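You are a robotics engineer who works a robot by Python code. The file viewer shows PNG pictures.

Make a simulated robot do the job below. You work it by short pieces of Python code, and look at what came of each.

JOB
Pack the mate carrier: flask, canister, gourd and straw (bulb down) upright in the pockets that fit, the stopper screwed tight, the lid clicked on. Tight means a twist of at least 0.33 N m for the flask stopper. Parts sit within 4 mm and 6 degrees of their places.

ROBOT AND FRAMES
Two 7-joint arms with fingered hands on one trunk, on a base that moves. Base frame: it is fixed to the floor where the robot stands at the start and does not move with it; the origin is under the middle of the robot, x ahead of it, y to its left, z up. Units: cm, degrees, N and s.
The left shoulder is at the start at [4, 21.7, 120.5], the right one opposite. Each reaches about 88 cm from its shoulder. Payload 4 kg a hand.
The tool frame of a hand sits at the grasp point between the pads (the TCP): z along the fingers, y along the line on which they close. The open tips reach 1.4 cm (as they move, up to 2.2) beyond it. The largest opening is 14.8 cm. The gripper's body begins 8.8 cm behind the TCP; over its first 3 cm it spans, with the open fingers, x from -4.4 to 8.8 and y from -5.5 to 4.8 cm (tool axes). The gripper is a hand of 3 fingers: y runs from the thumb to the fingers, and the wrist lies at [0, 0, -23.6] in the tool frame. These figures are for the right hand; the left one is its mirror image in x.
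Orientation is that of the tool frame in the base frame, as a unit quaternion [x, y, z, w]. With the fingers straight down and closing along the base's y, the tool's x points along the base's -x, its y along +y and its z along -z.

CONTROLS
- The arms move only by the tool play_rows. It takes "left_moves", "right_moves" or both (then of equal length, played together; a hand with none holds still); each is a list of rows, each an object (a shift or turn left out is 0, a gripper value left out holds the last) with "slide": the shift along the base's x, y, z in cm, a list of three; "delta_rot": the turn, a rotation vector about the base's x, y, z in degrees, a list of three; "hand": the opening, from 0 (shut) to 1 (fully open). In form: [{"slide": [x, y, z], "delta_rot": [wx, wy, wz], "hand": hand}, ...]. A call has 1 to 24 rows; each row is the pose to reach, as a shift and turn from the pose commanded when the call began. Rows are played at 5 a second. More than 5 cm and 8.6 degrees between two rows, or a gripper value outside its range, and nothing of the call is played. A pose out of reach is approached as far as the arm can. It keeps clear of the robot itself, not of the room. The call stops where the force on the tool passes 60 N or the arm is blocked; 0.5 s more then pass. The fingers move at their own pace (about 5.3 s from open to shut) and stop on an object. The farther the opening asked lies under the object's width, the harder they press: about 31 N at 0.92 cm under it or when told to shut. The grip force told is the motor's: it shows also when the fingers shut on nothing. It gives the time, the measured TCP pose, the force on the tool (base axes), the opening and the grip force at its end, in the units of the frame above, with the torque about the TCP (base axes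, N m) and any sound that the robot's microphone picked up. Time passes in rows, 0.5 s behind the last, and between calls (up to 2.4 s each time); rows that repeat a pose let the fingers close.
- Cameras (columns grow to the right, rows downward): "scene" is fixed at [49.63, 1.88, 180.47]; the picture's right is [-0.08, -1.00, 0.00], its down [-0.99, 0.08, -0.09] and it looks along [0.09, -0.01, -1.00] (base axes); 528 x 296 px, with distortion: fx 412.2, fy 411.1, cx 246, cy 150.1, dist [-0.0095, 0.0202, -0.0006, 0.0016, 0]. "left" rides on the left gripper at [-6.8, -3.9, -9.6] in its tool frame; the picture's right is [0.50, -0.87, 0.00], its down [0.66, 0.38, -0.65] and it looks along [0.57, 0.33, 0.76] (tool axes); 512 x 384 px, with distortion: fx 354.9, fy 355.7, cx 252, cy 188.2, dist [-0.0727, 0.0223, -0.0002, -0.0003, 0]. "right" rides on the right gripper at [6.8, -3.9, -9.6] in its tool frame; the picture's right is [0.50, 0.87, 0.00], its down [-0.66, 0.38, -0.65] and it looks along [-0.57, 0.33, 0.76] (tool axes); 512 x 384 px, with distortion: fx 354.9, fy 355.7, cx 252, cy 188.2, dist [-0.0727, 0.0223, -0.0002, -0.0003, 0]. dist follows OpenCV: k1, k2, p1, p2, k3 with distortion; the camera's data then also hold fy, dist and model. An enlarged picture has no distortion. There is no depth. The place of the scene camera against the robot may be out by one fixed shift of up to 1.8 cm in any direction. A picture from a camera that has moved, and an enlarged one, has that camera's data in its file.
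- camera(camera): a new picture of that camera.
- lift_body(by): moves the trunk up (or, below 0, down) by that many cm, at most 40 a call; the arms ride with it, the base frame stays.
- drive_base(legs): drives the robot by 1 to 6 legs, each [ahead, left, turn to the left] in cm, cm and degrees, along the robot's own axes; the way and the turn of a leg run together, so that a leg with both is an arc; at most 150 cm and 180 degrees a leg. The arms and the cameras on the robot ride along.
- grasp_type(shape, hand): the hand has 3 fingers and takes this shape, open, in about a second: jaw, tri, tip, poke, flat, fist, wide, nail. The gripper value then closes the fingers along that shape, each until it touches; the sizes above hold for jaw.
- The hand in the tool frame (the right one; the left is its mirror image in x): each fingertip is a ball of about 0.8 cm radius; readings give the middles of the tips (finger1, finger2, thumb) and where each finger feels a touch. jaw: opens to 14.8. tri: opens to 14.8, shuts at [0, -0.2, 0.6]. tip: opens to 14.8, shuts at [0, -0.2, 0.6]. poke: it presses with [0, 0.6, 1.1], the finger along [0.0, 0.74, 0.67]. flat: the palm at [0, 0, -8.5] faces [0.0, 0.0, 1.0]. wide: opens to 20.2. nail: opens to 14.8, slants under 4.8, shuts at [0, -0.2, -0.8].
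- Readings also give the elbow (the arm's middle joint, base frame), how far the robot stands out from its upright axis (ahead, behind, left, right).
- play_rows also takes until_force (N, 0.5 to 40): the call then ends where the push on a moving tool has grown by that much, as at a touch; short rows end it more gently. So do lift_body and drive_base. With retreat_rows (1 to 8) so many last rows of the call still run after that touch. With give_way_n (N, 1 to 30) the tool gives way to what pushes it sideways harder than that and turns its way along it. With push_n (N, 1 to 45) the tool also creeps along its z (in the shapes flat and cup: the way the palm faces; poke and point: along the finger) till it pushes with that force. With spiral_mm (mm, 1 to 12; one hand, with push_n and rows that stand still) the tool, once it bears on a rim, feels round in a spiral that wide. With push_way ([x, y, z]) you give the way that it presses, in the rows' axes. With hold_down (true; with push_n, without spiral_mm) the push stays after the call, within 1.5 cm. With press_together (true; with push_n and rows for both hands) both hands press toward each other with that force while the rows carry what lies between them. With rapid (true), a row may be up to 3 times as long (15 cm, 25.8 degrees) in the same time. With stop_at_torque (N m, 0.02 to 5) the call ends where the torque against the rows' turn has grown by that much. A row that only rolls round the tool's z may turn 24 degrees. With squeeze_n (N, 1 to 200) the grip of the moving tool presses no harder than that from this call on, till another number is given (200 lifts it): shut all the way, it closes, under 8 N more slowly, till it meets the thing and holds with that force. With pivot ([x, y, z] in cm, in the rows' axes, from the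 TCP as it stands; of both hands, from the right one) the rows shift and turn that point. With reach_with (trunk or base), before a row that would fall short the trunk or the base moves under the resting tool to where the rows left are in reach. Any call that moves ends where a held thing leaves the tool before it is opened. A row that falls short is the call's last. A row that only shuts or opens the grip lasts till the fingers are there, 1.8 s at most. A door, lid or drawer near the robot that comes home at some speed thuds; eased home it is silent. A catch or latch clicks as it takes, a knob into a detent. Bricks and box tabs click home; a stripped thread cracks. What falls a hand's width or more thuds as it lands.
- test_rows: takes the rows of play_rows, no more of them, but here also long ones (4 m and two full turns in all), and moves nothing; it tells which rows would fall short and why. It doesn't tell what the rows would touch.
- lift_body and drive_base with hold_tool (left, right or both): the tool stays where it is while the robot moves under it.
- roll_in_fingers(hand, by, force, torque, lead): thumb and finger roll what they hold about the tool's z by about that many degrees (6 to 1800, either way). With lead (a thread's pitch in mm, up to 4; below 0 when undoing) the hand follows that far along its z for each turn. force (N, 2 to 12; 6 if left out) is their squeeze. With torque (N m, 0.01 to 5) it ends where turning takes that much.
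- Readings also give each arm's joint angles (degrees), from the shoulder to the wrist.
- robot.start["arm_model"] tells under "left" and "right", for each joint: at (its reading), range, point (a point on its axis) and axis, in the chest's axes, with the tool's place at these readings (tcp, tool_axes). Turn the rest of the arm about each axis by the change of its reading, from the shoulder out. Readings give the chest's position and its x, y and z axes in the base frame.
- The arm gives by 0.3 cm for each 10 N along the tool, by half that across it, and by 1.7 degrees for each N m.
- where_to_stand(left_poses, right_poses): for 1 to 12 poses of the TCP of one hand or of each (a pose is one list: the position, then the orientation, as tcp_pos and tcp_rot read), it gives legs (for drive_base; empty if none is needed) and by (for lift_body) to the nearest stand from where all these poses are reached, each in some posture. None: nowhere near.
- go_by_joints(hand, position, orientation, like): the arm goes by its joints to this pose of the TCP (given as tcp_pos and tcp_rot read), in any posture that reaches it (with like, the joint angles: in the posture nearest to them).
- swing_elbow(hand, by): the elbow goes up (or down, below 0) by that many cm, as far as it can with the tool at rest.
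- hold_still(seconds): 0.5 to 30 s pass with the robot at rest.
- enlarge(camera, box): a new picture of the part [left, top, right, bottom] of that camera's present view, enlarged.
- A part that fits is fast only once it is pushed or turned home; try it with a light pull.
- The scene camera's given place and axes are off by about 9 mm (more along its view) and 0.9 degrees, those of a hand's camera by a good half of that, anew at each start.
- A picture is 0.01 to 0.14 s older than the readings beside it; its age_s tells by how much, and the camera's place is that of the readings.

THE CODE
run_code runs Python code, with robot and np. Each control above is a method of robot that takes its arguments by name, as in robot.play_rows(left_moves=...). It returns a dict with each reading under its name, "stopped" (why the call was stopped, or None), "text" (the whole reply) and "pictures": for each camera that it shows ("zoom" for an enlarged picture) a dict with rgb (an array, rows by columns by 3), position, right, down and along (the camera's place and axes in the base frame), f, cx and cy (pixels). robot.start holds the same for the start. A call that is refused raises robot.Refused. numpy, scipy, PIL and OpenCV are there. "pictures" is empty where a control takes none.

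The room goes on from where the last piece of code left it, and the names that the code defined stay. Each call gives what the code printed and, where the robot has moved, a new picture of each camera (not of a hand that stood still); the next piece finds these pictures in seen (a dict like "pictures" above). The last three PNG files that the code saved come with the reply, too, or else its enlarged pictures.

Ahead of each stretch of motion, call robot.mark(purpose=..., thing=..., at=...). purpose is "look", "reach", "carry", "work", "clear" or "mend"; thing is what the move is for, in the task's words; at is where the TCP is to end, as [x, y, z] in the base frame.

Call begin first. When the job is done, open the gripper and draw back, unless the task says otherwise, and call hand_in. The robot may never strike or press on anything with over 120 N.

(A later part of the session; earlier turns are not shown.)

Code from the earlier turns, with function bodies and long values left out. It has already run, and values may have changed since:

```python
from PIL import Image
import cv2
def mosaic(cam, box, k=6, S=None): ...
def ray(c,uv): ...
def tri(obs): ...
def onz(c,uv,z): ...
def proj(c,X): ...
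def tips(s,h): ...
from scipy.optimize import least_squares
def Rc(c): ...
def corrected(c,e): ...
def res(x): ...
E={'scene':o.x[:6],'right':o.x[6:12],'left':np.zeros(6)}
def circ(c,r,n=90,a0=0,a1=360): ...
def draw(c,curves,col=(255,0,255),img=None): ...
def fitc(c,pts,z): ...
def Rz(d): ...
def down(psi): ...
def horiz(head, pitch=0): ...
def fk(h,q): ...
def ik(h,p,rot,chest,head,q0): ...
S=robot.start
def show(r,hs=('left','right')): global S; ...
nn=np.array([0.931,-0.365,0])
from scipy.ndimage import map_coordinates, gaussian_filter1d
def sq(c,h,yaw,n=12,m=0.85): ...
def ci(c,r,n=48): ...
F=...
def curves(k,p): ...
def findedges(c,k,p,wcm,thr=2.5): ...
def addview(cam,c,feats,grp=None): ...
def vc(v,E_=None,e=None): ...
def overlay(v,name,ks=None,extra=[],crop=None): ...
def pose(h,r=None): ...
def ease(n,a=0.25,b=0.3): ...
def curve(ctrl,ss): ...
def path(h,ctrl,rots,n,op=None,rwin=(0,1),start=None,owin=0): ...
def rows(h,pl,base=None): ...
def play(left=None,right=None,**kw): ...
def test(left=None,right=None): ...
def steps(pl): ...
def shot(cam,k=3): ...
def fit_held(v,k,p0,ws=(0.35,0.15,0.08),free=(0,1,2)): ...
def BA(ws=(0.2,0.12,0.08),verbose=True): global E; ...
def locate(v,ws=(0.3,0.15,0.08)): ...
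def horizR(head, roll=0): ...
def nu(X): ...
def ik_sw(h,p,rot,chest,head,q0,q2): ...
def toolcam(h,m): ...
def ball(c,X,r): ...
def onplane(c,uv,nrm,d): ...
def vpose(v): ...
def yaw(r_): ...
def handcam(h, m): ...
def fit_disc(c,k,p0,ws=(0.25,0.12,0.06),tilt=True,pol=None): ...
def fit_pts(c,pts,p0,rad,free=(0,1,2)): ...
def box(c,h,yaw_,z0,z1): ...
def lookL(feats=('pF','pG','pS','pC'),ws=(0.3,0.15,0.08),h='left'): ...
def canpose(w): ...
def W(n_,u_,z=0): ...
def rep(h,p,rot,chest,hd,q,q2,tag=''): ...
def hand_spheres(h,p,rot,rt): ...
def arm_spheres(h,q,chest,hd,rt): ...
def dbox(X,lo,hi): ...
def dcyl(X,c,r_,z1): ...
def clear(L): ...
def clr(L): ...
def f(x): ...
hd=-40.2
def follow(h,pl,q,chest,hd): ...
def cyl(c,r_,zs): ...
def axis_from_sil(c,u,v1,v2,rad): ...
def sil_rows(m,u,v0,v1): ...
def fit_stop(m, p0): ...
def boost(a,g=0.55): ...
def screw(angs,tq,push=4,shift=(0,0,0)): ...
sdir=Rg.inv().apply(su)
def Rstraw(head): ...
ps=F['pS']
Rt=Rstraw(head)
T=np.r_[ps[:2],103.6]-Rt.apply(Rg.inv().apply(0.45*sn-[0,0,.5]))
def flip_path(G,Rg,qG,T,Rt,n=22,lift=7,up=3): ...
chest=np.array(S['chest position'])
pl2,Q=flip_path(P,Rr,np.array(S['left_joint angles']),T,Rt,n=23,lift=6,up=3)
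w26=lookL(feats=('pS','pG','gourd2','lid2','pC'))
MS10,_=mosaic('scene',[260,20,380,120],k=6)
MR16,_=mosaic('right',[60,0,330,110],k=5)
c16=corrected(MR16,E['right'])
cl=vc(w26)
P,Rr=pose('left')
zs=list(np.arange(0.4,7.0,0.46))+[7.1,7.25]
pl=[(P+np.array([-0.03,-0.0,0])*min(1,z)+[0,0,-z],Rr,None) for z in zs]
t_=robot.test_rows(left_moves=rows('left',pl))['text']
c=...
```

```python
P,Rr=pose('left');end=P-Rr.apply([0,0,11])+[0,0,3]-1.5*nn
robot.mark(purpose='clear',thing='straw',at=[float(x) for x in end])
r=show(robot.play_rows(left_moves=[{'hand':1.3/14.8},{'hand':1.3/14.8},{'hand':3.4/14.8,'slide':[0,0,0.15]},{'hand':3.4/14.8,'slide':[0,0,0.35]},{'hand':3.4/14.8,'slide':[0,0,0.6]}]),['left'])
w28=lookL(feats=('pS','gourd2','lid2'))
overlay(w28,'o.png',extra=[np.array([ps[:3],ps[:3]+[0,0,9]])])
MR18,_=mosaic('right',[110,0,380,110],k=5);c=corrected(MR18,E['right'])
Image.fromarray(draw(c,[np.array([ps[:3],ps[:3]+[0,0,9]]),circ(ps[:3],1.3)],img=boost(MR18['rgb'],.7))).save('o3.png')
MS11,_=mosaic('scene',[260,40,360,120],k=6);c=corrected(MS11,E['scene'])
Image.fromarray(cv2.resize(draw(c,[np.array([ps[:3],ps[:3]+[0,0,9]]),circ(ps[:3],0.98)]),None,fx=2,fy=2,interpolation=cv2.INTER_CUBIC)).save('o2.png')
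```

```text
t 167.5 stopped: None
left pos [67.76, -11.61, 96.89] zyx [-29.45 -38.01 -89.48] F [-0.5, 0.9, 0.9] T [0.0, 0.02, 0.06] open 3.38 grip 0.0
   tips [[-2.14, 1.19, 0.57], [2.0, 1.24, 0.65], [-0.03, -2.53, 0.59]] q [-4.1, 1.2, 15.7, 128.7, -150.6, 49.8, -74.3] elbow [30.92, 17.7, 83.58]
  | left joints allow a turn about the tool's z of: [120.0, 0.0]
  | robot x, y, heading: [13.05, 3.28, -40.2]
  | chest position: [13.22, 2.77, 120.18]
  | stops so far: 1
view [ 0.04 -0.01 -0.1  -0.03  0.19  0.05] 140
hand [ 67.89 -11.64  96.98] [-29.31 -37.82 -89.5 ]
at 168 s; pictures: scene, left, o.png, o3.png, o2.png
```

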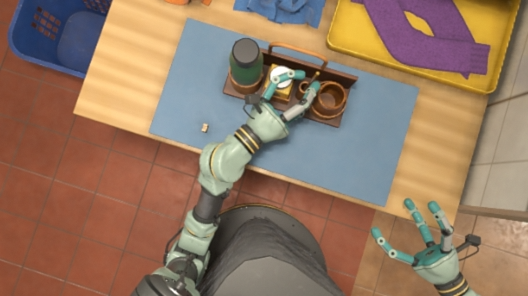

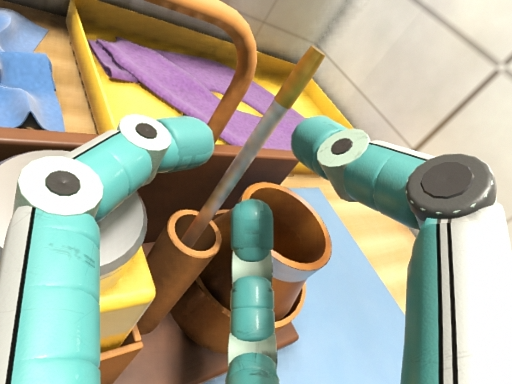

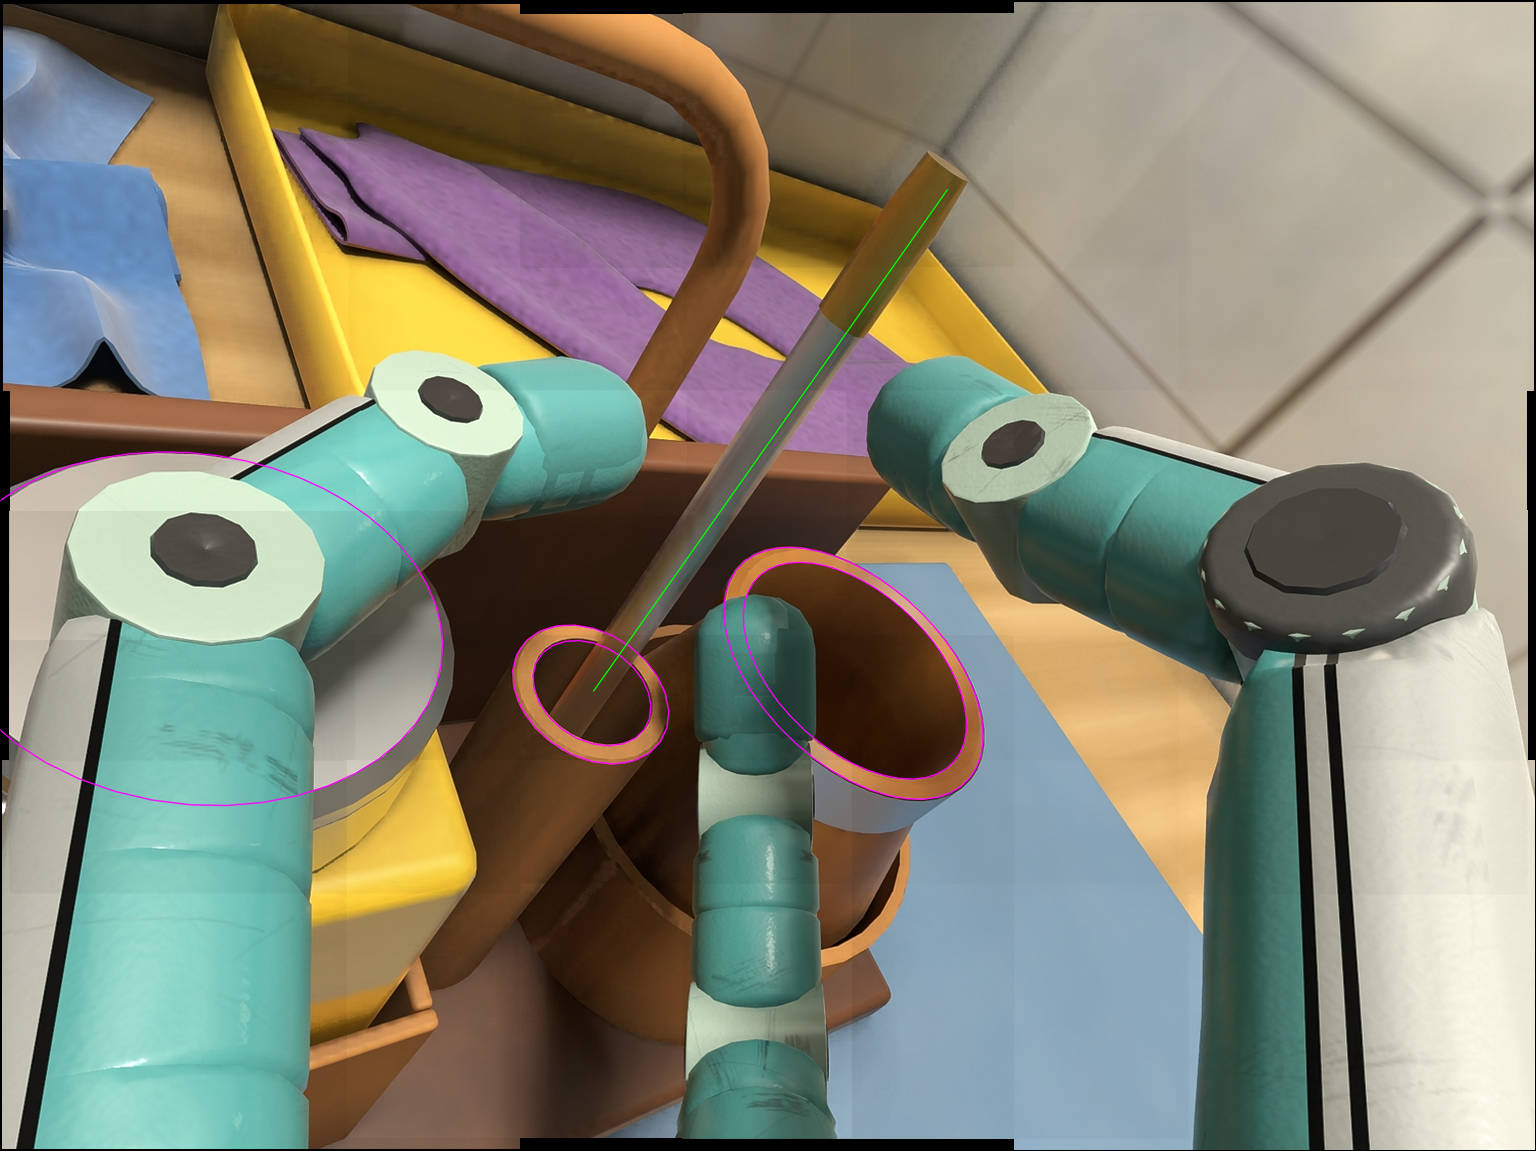

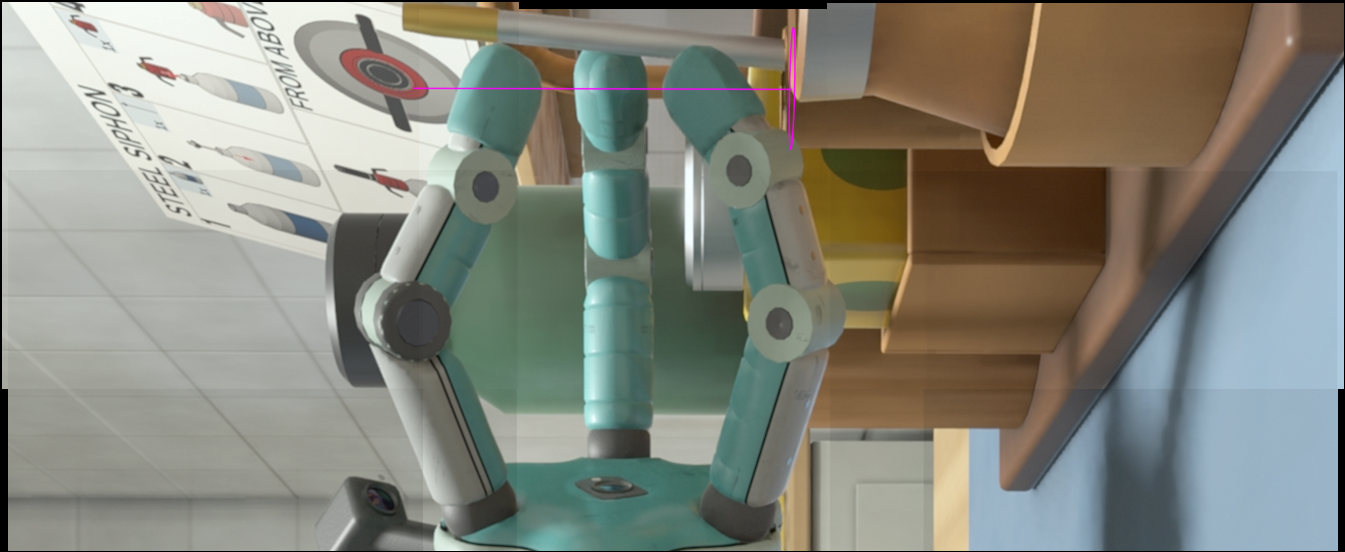

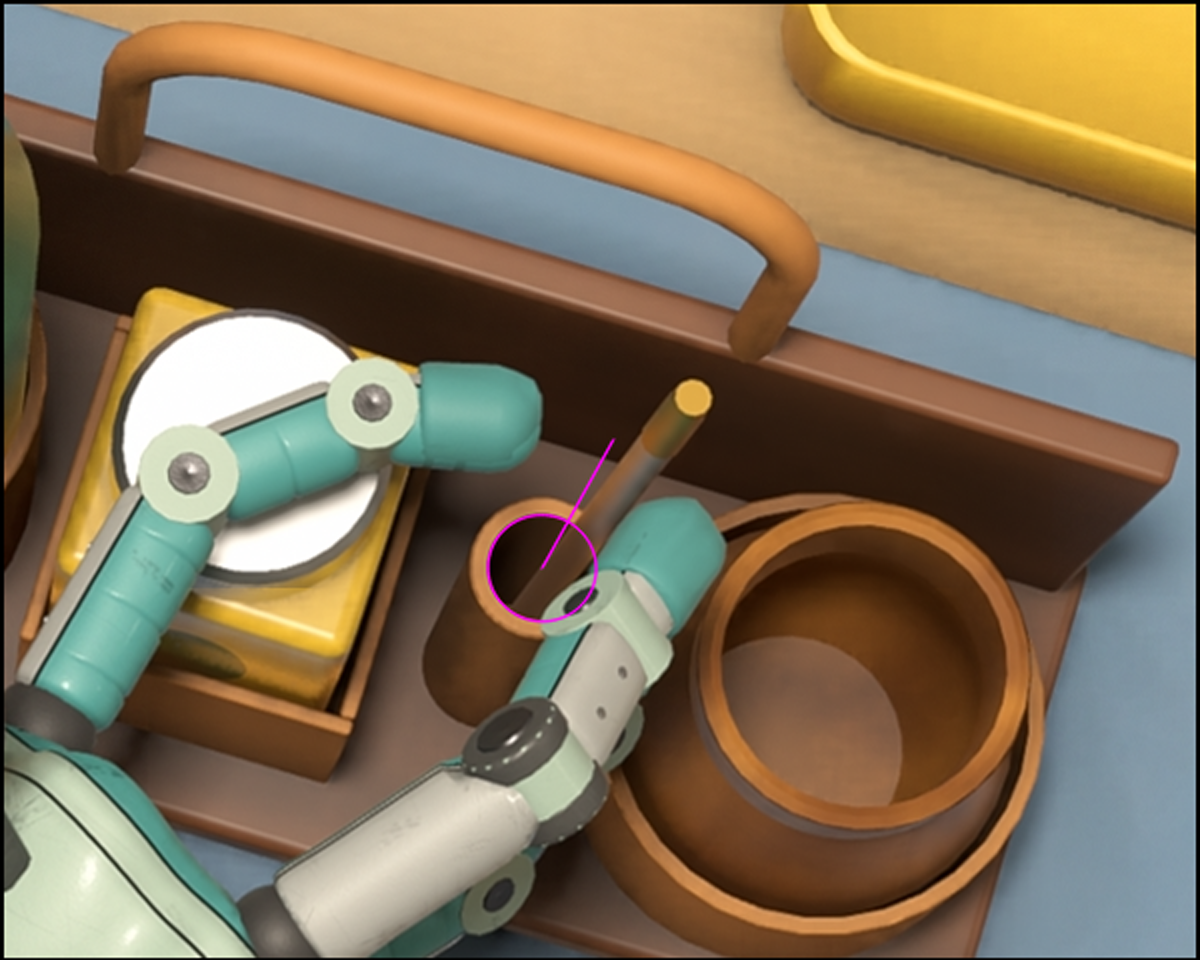

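```python
def rod_fit(views,A,B,z0=93.6,z1=99.2):
    x=np.r_[A[:2],B[:2]]
    def pts(x,t): return np.outer(1-t,[x[0],x[1],A[2]])+np.outer(t,[x[2],x[3],B[2]])
    for w in(0.2,0.12,0.08):
        ob=[]
        for c,zr_ in views:
            t=(np.linspace(*zr_,30)-A[2])/(B[2]-A[2]);X=pts(x,t);g=cv2.GaussianBlur(c['rgb'].astype(np.float32),(0,0),1)
            ax=X[-1]-X[0];sd=np.cross(ax,X[0]-c['position']);sd/=np.linalg.norm(sd)
            for sg in(-1,1):
                a=proj(c,X+sg*0.35*sd);tt=a[-1]-a[0];tt/=np.linalg.norm(tt);n=np.array([-tt[1],tt[0]])
                wp=max(3,w*c['f']/((X[0]-c['position'])@c['along']));ss=np.arange(-wp,wp,.25);Q=a[:,None]+ss[None,:,None]*n
                d=sum(np.abs(gaussian_filter1d(map_coordinates(g[...,i],[Q[...,1],Q[...,0]],order=1),3,axis=1,order=1,mode='nearest')) for i in range(3))
                ob.append((c,t,sg*sd,Q[np.arange(len(Q)),d.argmax(1)],n))
        o=least_squares(lambda y:np.concatenate([((proj(c,pts(y,t)+y[4]*sd)-q)@n) for c,t,sd,q,n in ob]),np.r_[x,0.35],loss='cauchy',f_scale=0.7);x=o.x[:4]
    A2,B2=pts(x,np.array([0.,1]));d=(B2-A2)/np.linalg.norm(B2-A2)
    print('radius',o.x[4].round(3),'med',np.median(np.abs(o.fun)).round(2),'lean',np.degrees(np.arccos(d[2])).round(2),'heading',np.degrees(np.arctan2(d[1],d[0])).round(0))
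    for z in(84.4,85.25,92.7,101.7): print(z,(A2+d*(z-A2[2])/d[2]-ps[:3])[:2])
    return A2,d
cS=corrected(MS11,E['scene']);cL=vc(w28);cR=corrected(MR18,E['right']);cR['cy']-=2;cR['cx']-=2
top,e=tri([(cS,(693/2,398/2)),(cL,(947,166)),(cR,(404,18))]);print(top,top-ps[:3],e)
rod_fit([(cS,(96,101)),(cL,(93.8,101)),(cR,(93.2,101))],ps[:3]+[0.27,-0.6,0],top)
rod_fit([(cL,(93.8,101)),(cR,(93.2,101))],ps[:3]+[0.27,-0.6,0],top)
Image.fromarray(cv2.resize(boost(MR16['rgb'],.7)[30:160,800:1000],None,fx=5,fy=5,interpolation=cv2.INTER_CUBIC)).save('o.png')
```

```text
[ 69.2  -13.09 101.62] [ 0.6  -1.36  8.93] [0.02, 0.06, 0.06]
radius 0.33 med 0.55 lean 5.38 heading -66.0
84.4 [-0.04  0.09]
85.25 [-0.01  0.02]
92.7 [ 0.28 -0.62]
101.7 [ 0.63 -1.4 ]
radius 0.328 med 0.54 lean 5.37 heading -66.0
84.4 [-0.04  0.09]
85.25 [-0.01  0.02]
92.7 [ 0.28 -0.62]
101.7 [ 0.63 -1.39]
at 168 s; pictures: o.png
```

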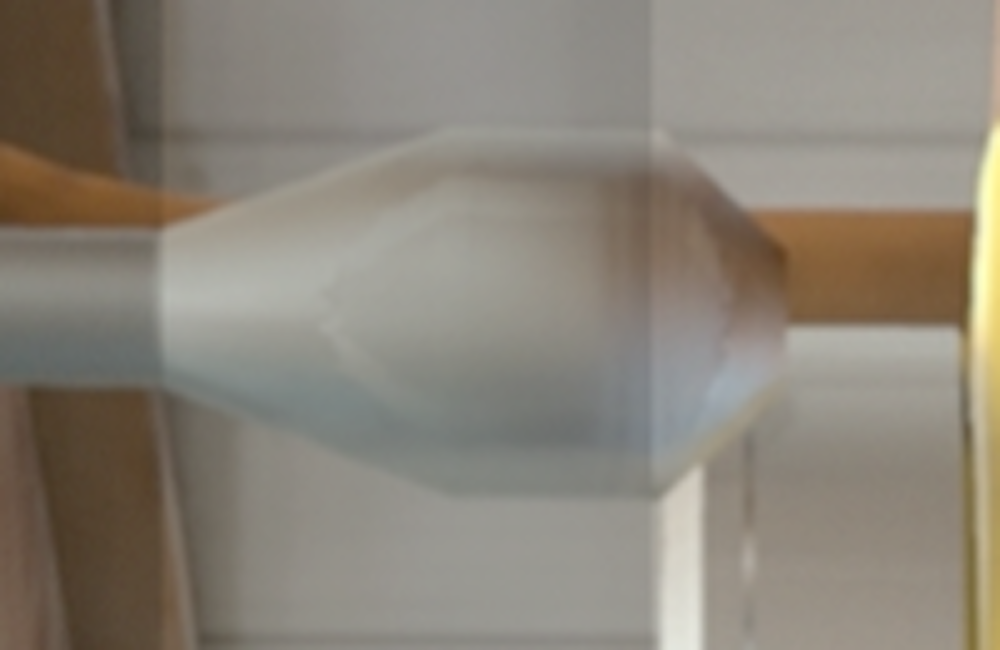

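```python
P,Rr=pose('left');ax=np.array([0.914,0.407,0]);gp=Rr.apply([-0.49,0.28,0.55])
robot.mark(purpose='mend',thing='straw',at=[float(x) for x in P])
sh=np.array([0.39,-0.92,0.0])
rw=[{'slide':list(map(float,sh*f)),'delta_rot':list(map(float,ax*5.4*f)),'hand':2.5/14.8} for f in(0.25,0.6,0.9,1.0,1.0)]
rw+=[dict(rw[-1],hand=0)]*2
r=show(robot.play_rows(left_moves=rw,pivot=list(map(float,gp)),squeeze_n=14),['left'])
def measure_straw(A,B,zl=((93.8,95.2),(98.5,101.2)),zr_=((93.1,94.8),(99,101.3))):
    global cS,cL,cR
    w=lookL(feats=('pS','gourd2','lid2'));cL=vc(w)
    m,_=mosaic('right',[110,0,380,110],k=5)
    for k in('position','right','down','along'): m[k]=MR18[k]
    cR=corrected(m,E['right']);cR['cy']-=2;cR['cx']-=2
    m,_=mosaic('scene',[260,40,360,120],k=6);cS=corrected(m,E['scene'])
    A2,d=rod_fit([(cL,z) for z in zl]+[(cR,z) for z in zr_],A,B)
    ln=[np.array([A2,A2+9*d])]
    Image.fromarray(draw(cL,ln,(0,255,0))).save('o.png');Image.fromarray(draw(cR,ln,img=boost(cR['rgb'],.7))).save('o3.png')
    Image.fromarray(cv2.resize(draw(cS,ln),None,fx=2,fy=2,interpolation=cv2.INTER_CUBIC)).save('o2.png')
    return A2,d,w
A2,d2,w29=measure_straw(ps[:3]+[0.28,-0.62,0],top)
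```

```text
t 170.1 stopped: None
left pos [68.2, -12.51, 96.97] zyx [-26.9  -38.03 -83.21] F [-0.2, 0.0, 0.1] T [-0.01, 0.01, -0.02] open 0.29 grip 13.8
   tips [[-1.12, 0.52, 0.6], [0.58, 0.15, 0.54], [-0.02, -0.7, 0.45]] q [-1.0, 1.3, 14.6, 130.5, -161.0, 59.0, -71.5] elbow [33.01, 16.69, 83.91]
  | left_mean force: [-0.03, 0.06, 0.33]
  | left_touch: [[-0.72, 0.45, 0.76], -, -]
  | right_mean force: [0.16, 0.01, -0.19]
  | left joints allow a turn about the tool's z of: [110.0, 0.0]
  | robot x, y, heading: [13.05, 3.28, -40.2]
  | chest position: [13.23, 2.77, 120.18]
  | stops so far: 1
view [ 0.06  0.01 -0.05 -0.1   0.09  0.08] 95
hand [ 68.23 -12.54  97.02] [-26.82 -37.89 -83.3 ]
radius 0.334 med 0.66 lean 4.9 heading -56.0
84.4 [-0.18 -0.04]
85.25 [-0.14 -0.1 ]
92.7 [ 0.22 -0.63]
101.7 [ 0.65 -1.27]
at 170 s; pictures: scene, left, o.png, o3.png, o2.png
```

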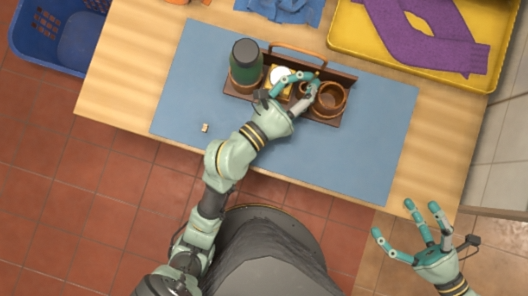

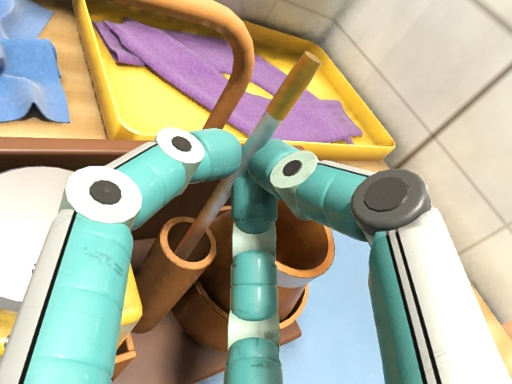

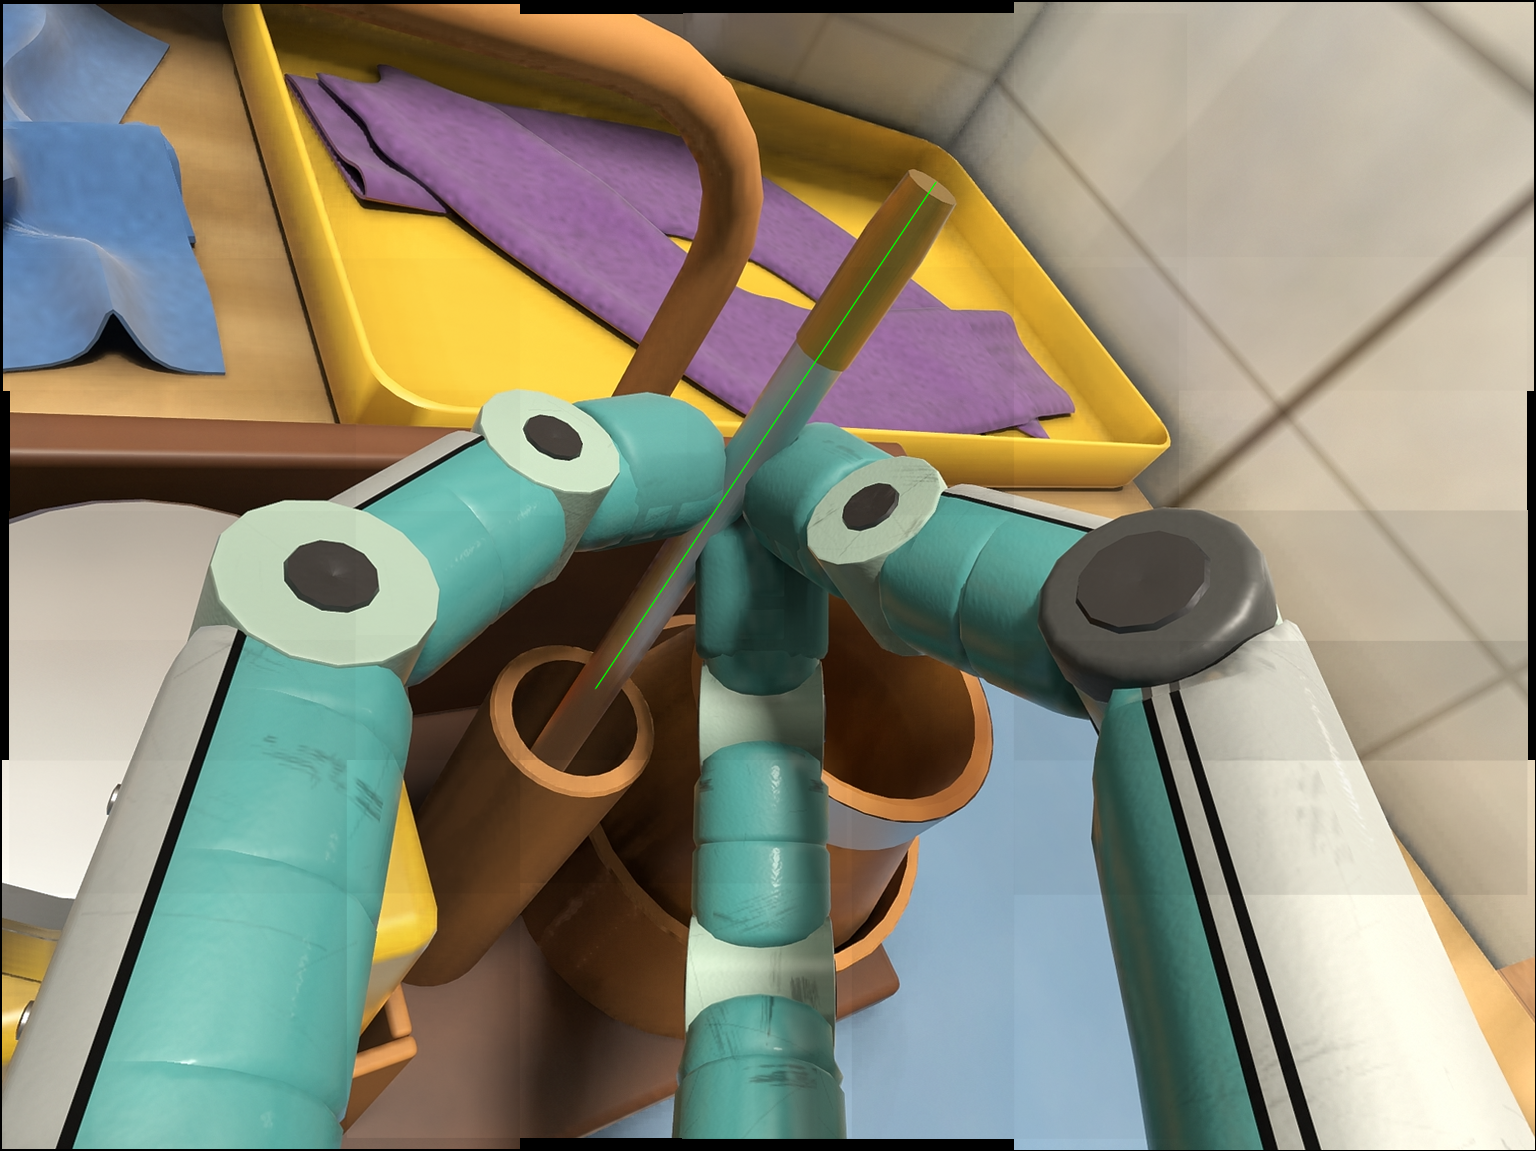

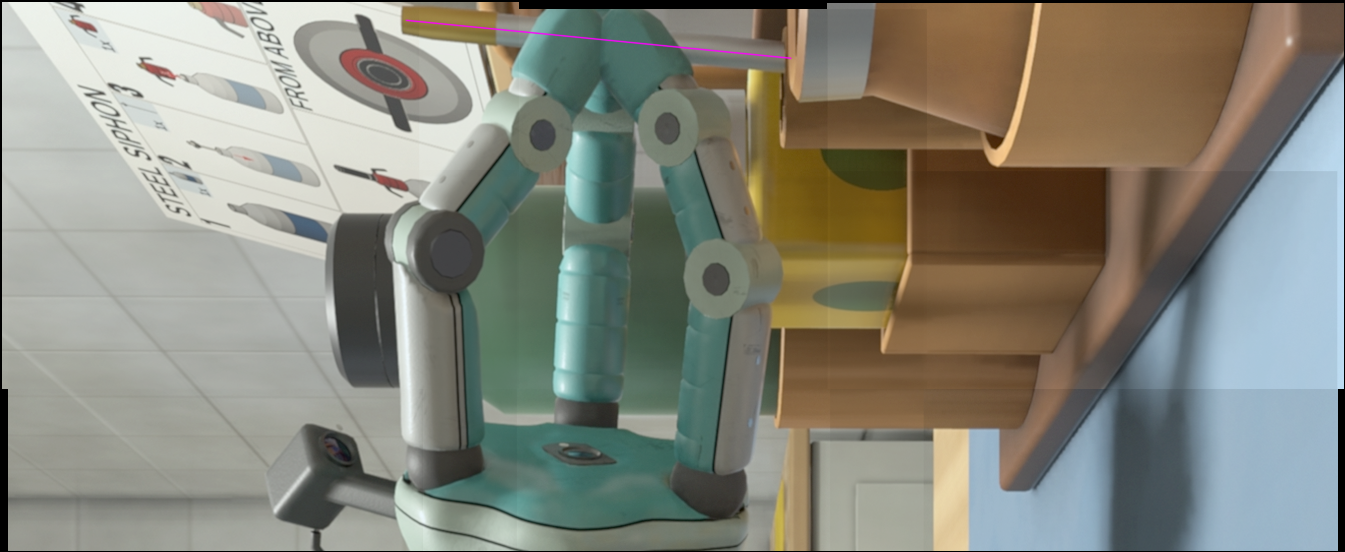

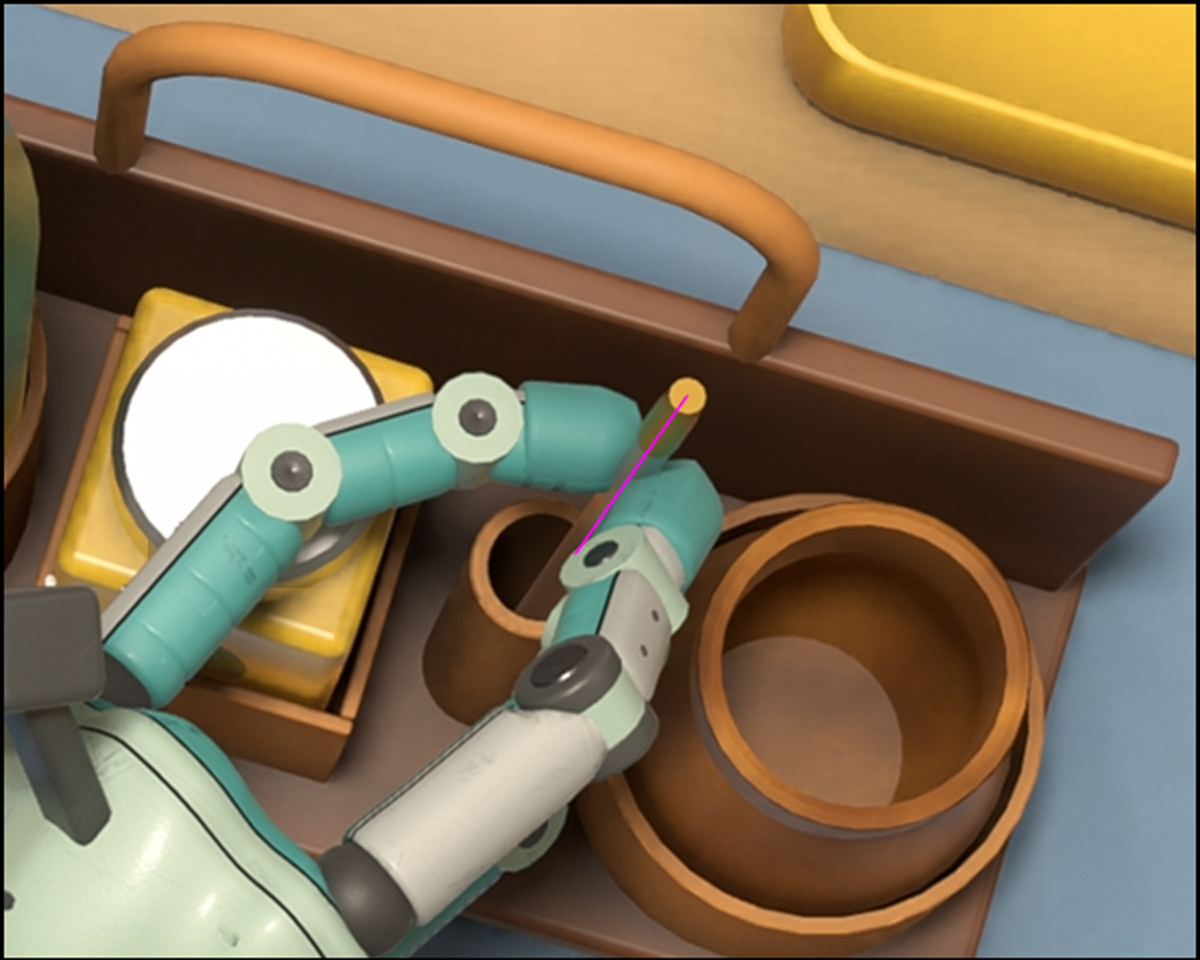

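```python
foot=A2+d2*(84.4-A2[2])/d2[2];b=vpose(w29);rv=np.cross(d2,[0,0,1]);rv=np.degrees(np.arcsin(np.linalg.norm(rv)))*rv/np.linalg.norm(rv)
sh=np.r_[(ps[:2]-foot[:2])*0.85,-0.03];print(rv,sh)
r=show(robot.play_rows(left_moves=[{'slide':list(map(float,sh*f)),'delta_rot':list(map(float,rv*f))} for f in(0.12,0.35,0.62,0.87,1,1)],pivot=list(map(float,foot-b[0]))),['left'])
A3,d3,w30=measure_straw(ps[:3].copy(),ps[:3]+[0,0,9])
```

```text
[-4.07 -2.73  0.  ] [ 0.15  0.03 -0.03]
t 171.7 stopped: None
left pos [67.8, -11.61, 96.87] zyx [-30.23 -38.21 -89.08] F [0.6, 0.4, -0.4] T [0.05, 0.01, 0.02] open 0.29 grip 14.1
   tips [[-1.12, 0.52, 0.6], [0.58, 0.15, 0.54], [-0.02, -0.7, 0.45]] q [-4.1, 1.3, 15.4, 129.1, -151.8, 50.1, -74.2] elbow [31.23, 18.14, 83.87]
  | left_touch: [[-0.71, 0.39, 0.67], -, -]
  | left joints allow a turn about the tool's z of: [120.0, 0.0]
  | robot x, y, heading: [13.05, 3.28, -40.2]
  | chest position: [13.22, 2.76, 120.18]
  | stops so far: 1
view [ 0.07 -0.01 -0.08 -0.1   0.23  0.12] 98
hand [ 67.82 -11.64  97.  ] [-30.06 -38.04 -89.03]
radius 0.342 med 0.53 lean 1.08 heading 62.0
84.4 [-0.09 -0.27]
85.25 [-0.08 -0.25]
92.7 [-0.01 -0.13]
101.7 [0.07 0.02]
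at 172 s; pictures: scene, left, o.png, o3.png, o2.png
```

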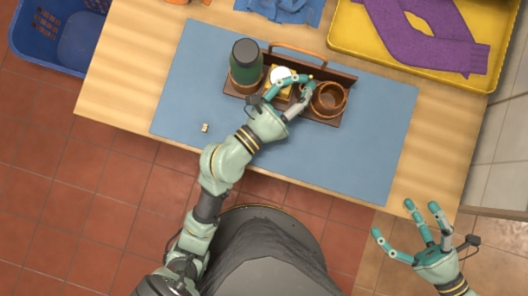

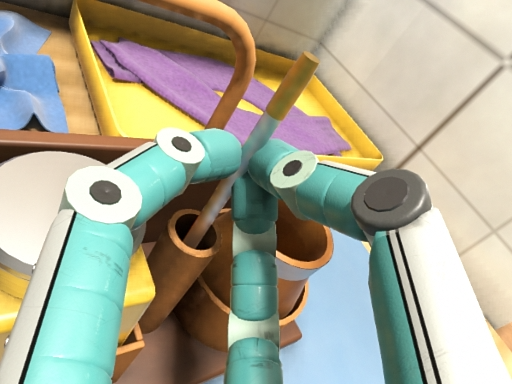

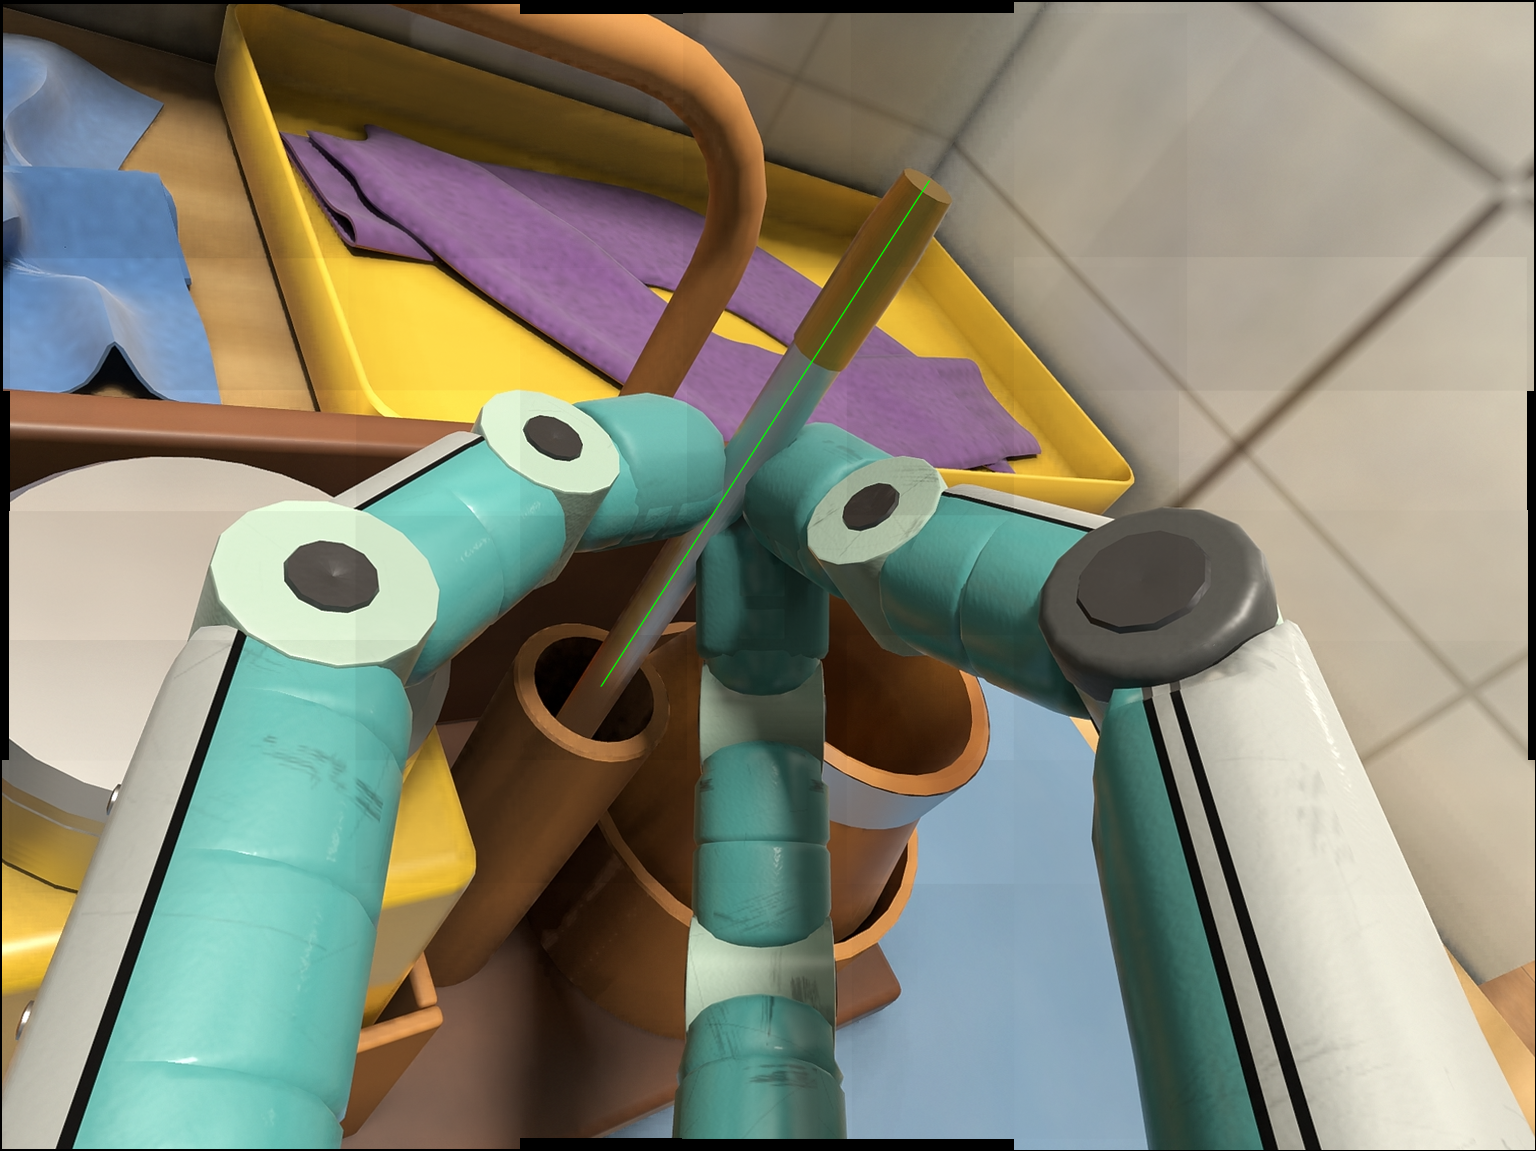

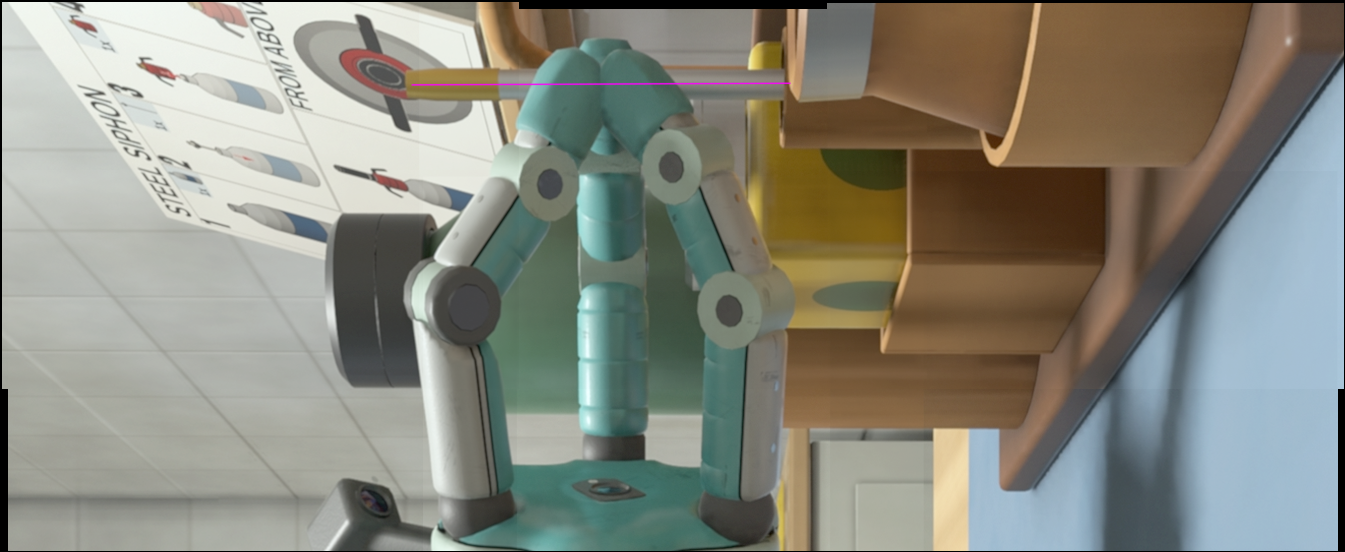

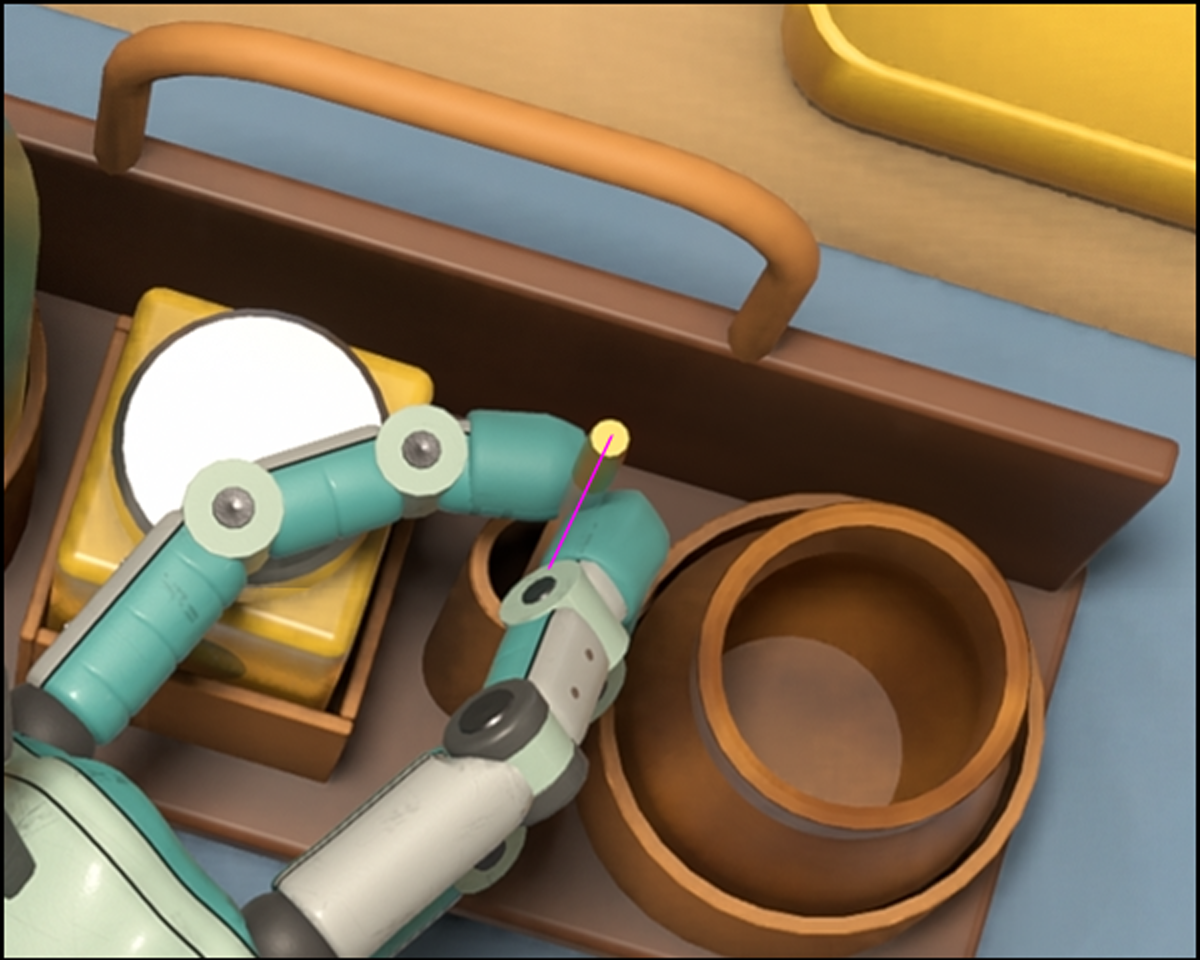

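```python
sh=0.33*np.array([np.cos(np.radians(242)),np.sin(np.radians(242)),0])
r=show(robot.play_rows(left_moves=[{'slide':list(map(float,sh*f))} for f in(0.5,1,1)]),['left'])
A4,d4,w31=measure_straw(ps[:3]+[-0.1,-0.3,0],ps[:3]+[-0.14,-0.35,9])
```

```text
t 172.3 stopped: None
left pos [67.66, -11.78, 96.92] zyx [-30.23 -38.21 -89.08] F [0.7, 0.2, 0.1] T [0.01, 0.04, 0.0] open 0.29 grip 14.7
   tips [[-1.12, 0.52, 0.6], [0.58, 0.15, 0.54], [-0.02, -0.7, 0.45]] q [-3.9, 1.0, 15.1, 129.2, -152.4, 50.3, -74.1] elbow [31.32, 17.8, 83.72]
  | left_touch: [[-0.66, 0.39, 0.63], -, -]
  | left joints allow a turn about the tool's z of: [120.0, 0.0]
  | robot x, y, heading: [13.05, 3.28, -40.2]
  | chest position: [13.22, 2.76, 120.18]
  | stops so far: 1
view [ 0.16 -0.   -0.04 -0.1   0.35  0.04] 97
hand [ 67.78 -11.89  97.04] [-29.96 -37.84 -89.06]
radius 0.332 med 0.8 lean 0.51 heading -50.0
84.4 [-0.11 -0.17]
85.25 [-0.11 -0.17]
92.7 [-0.06 -0.22]
101.7 [-0.01 -0.29]
at 172 s; pictures: scene, o.png, o3.png, o2.png
```

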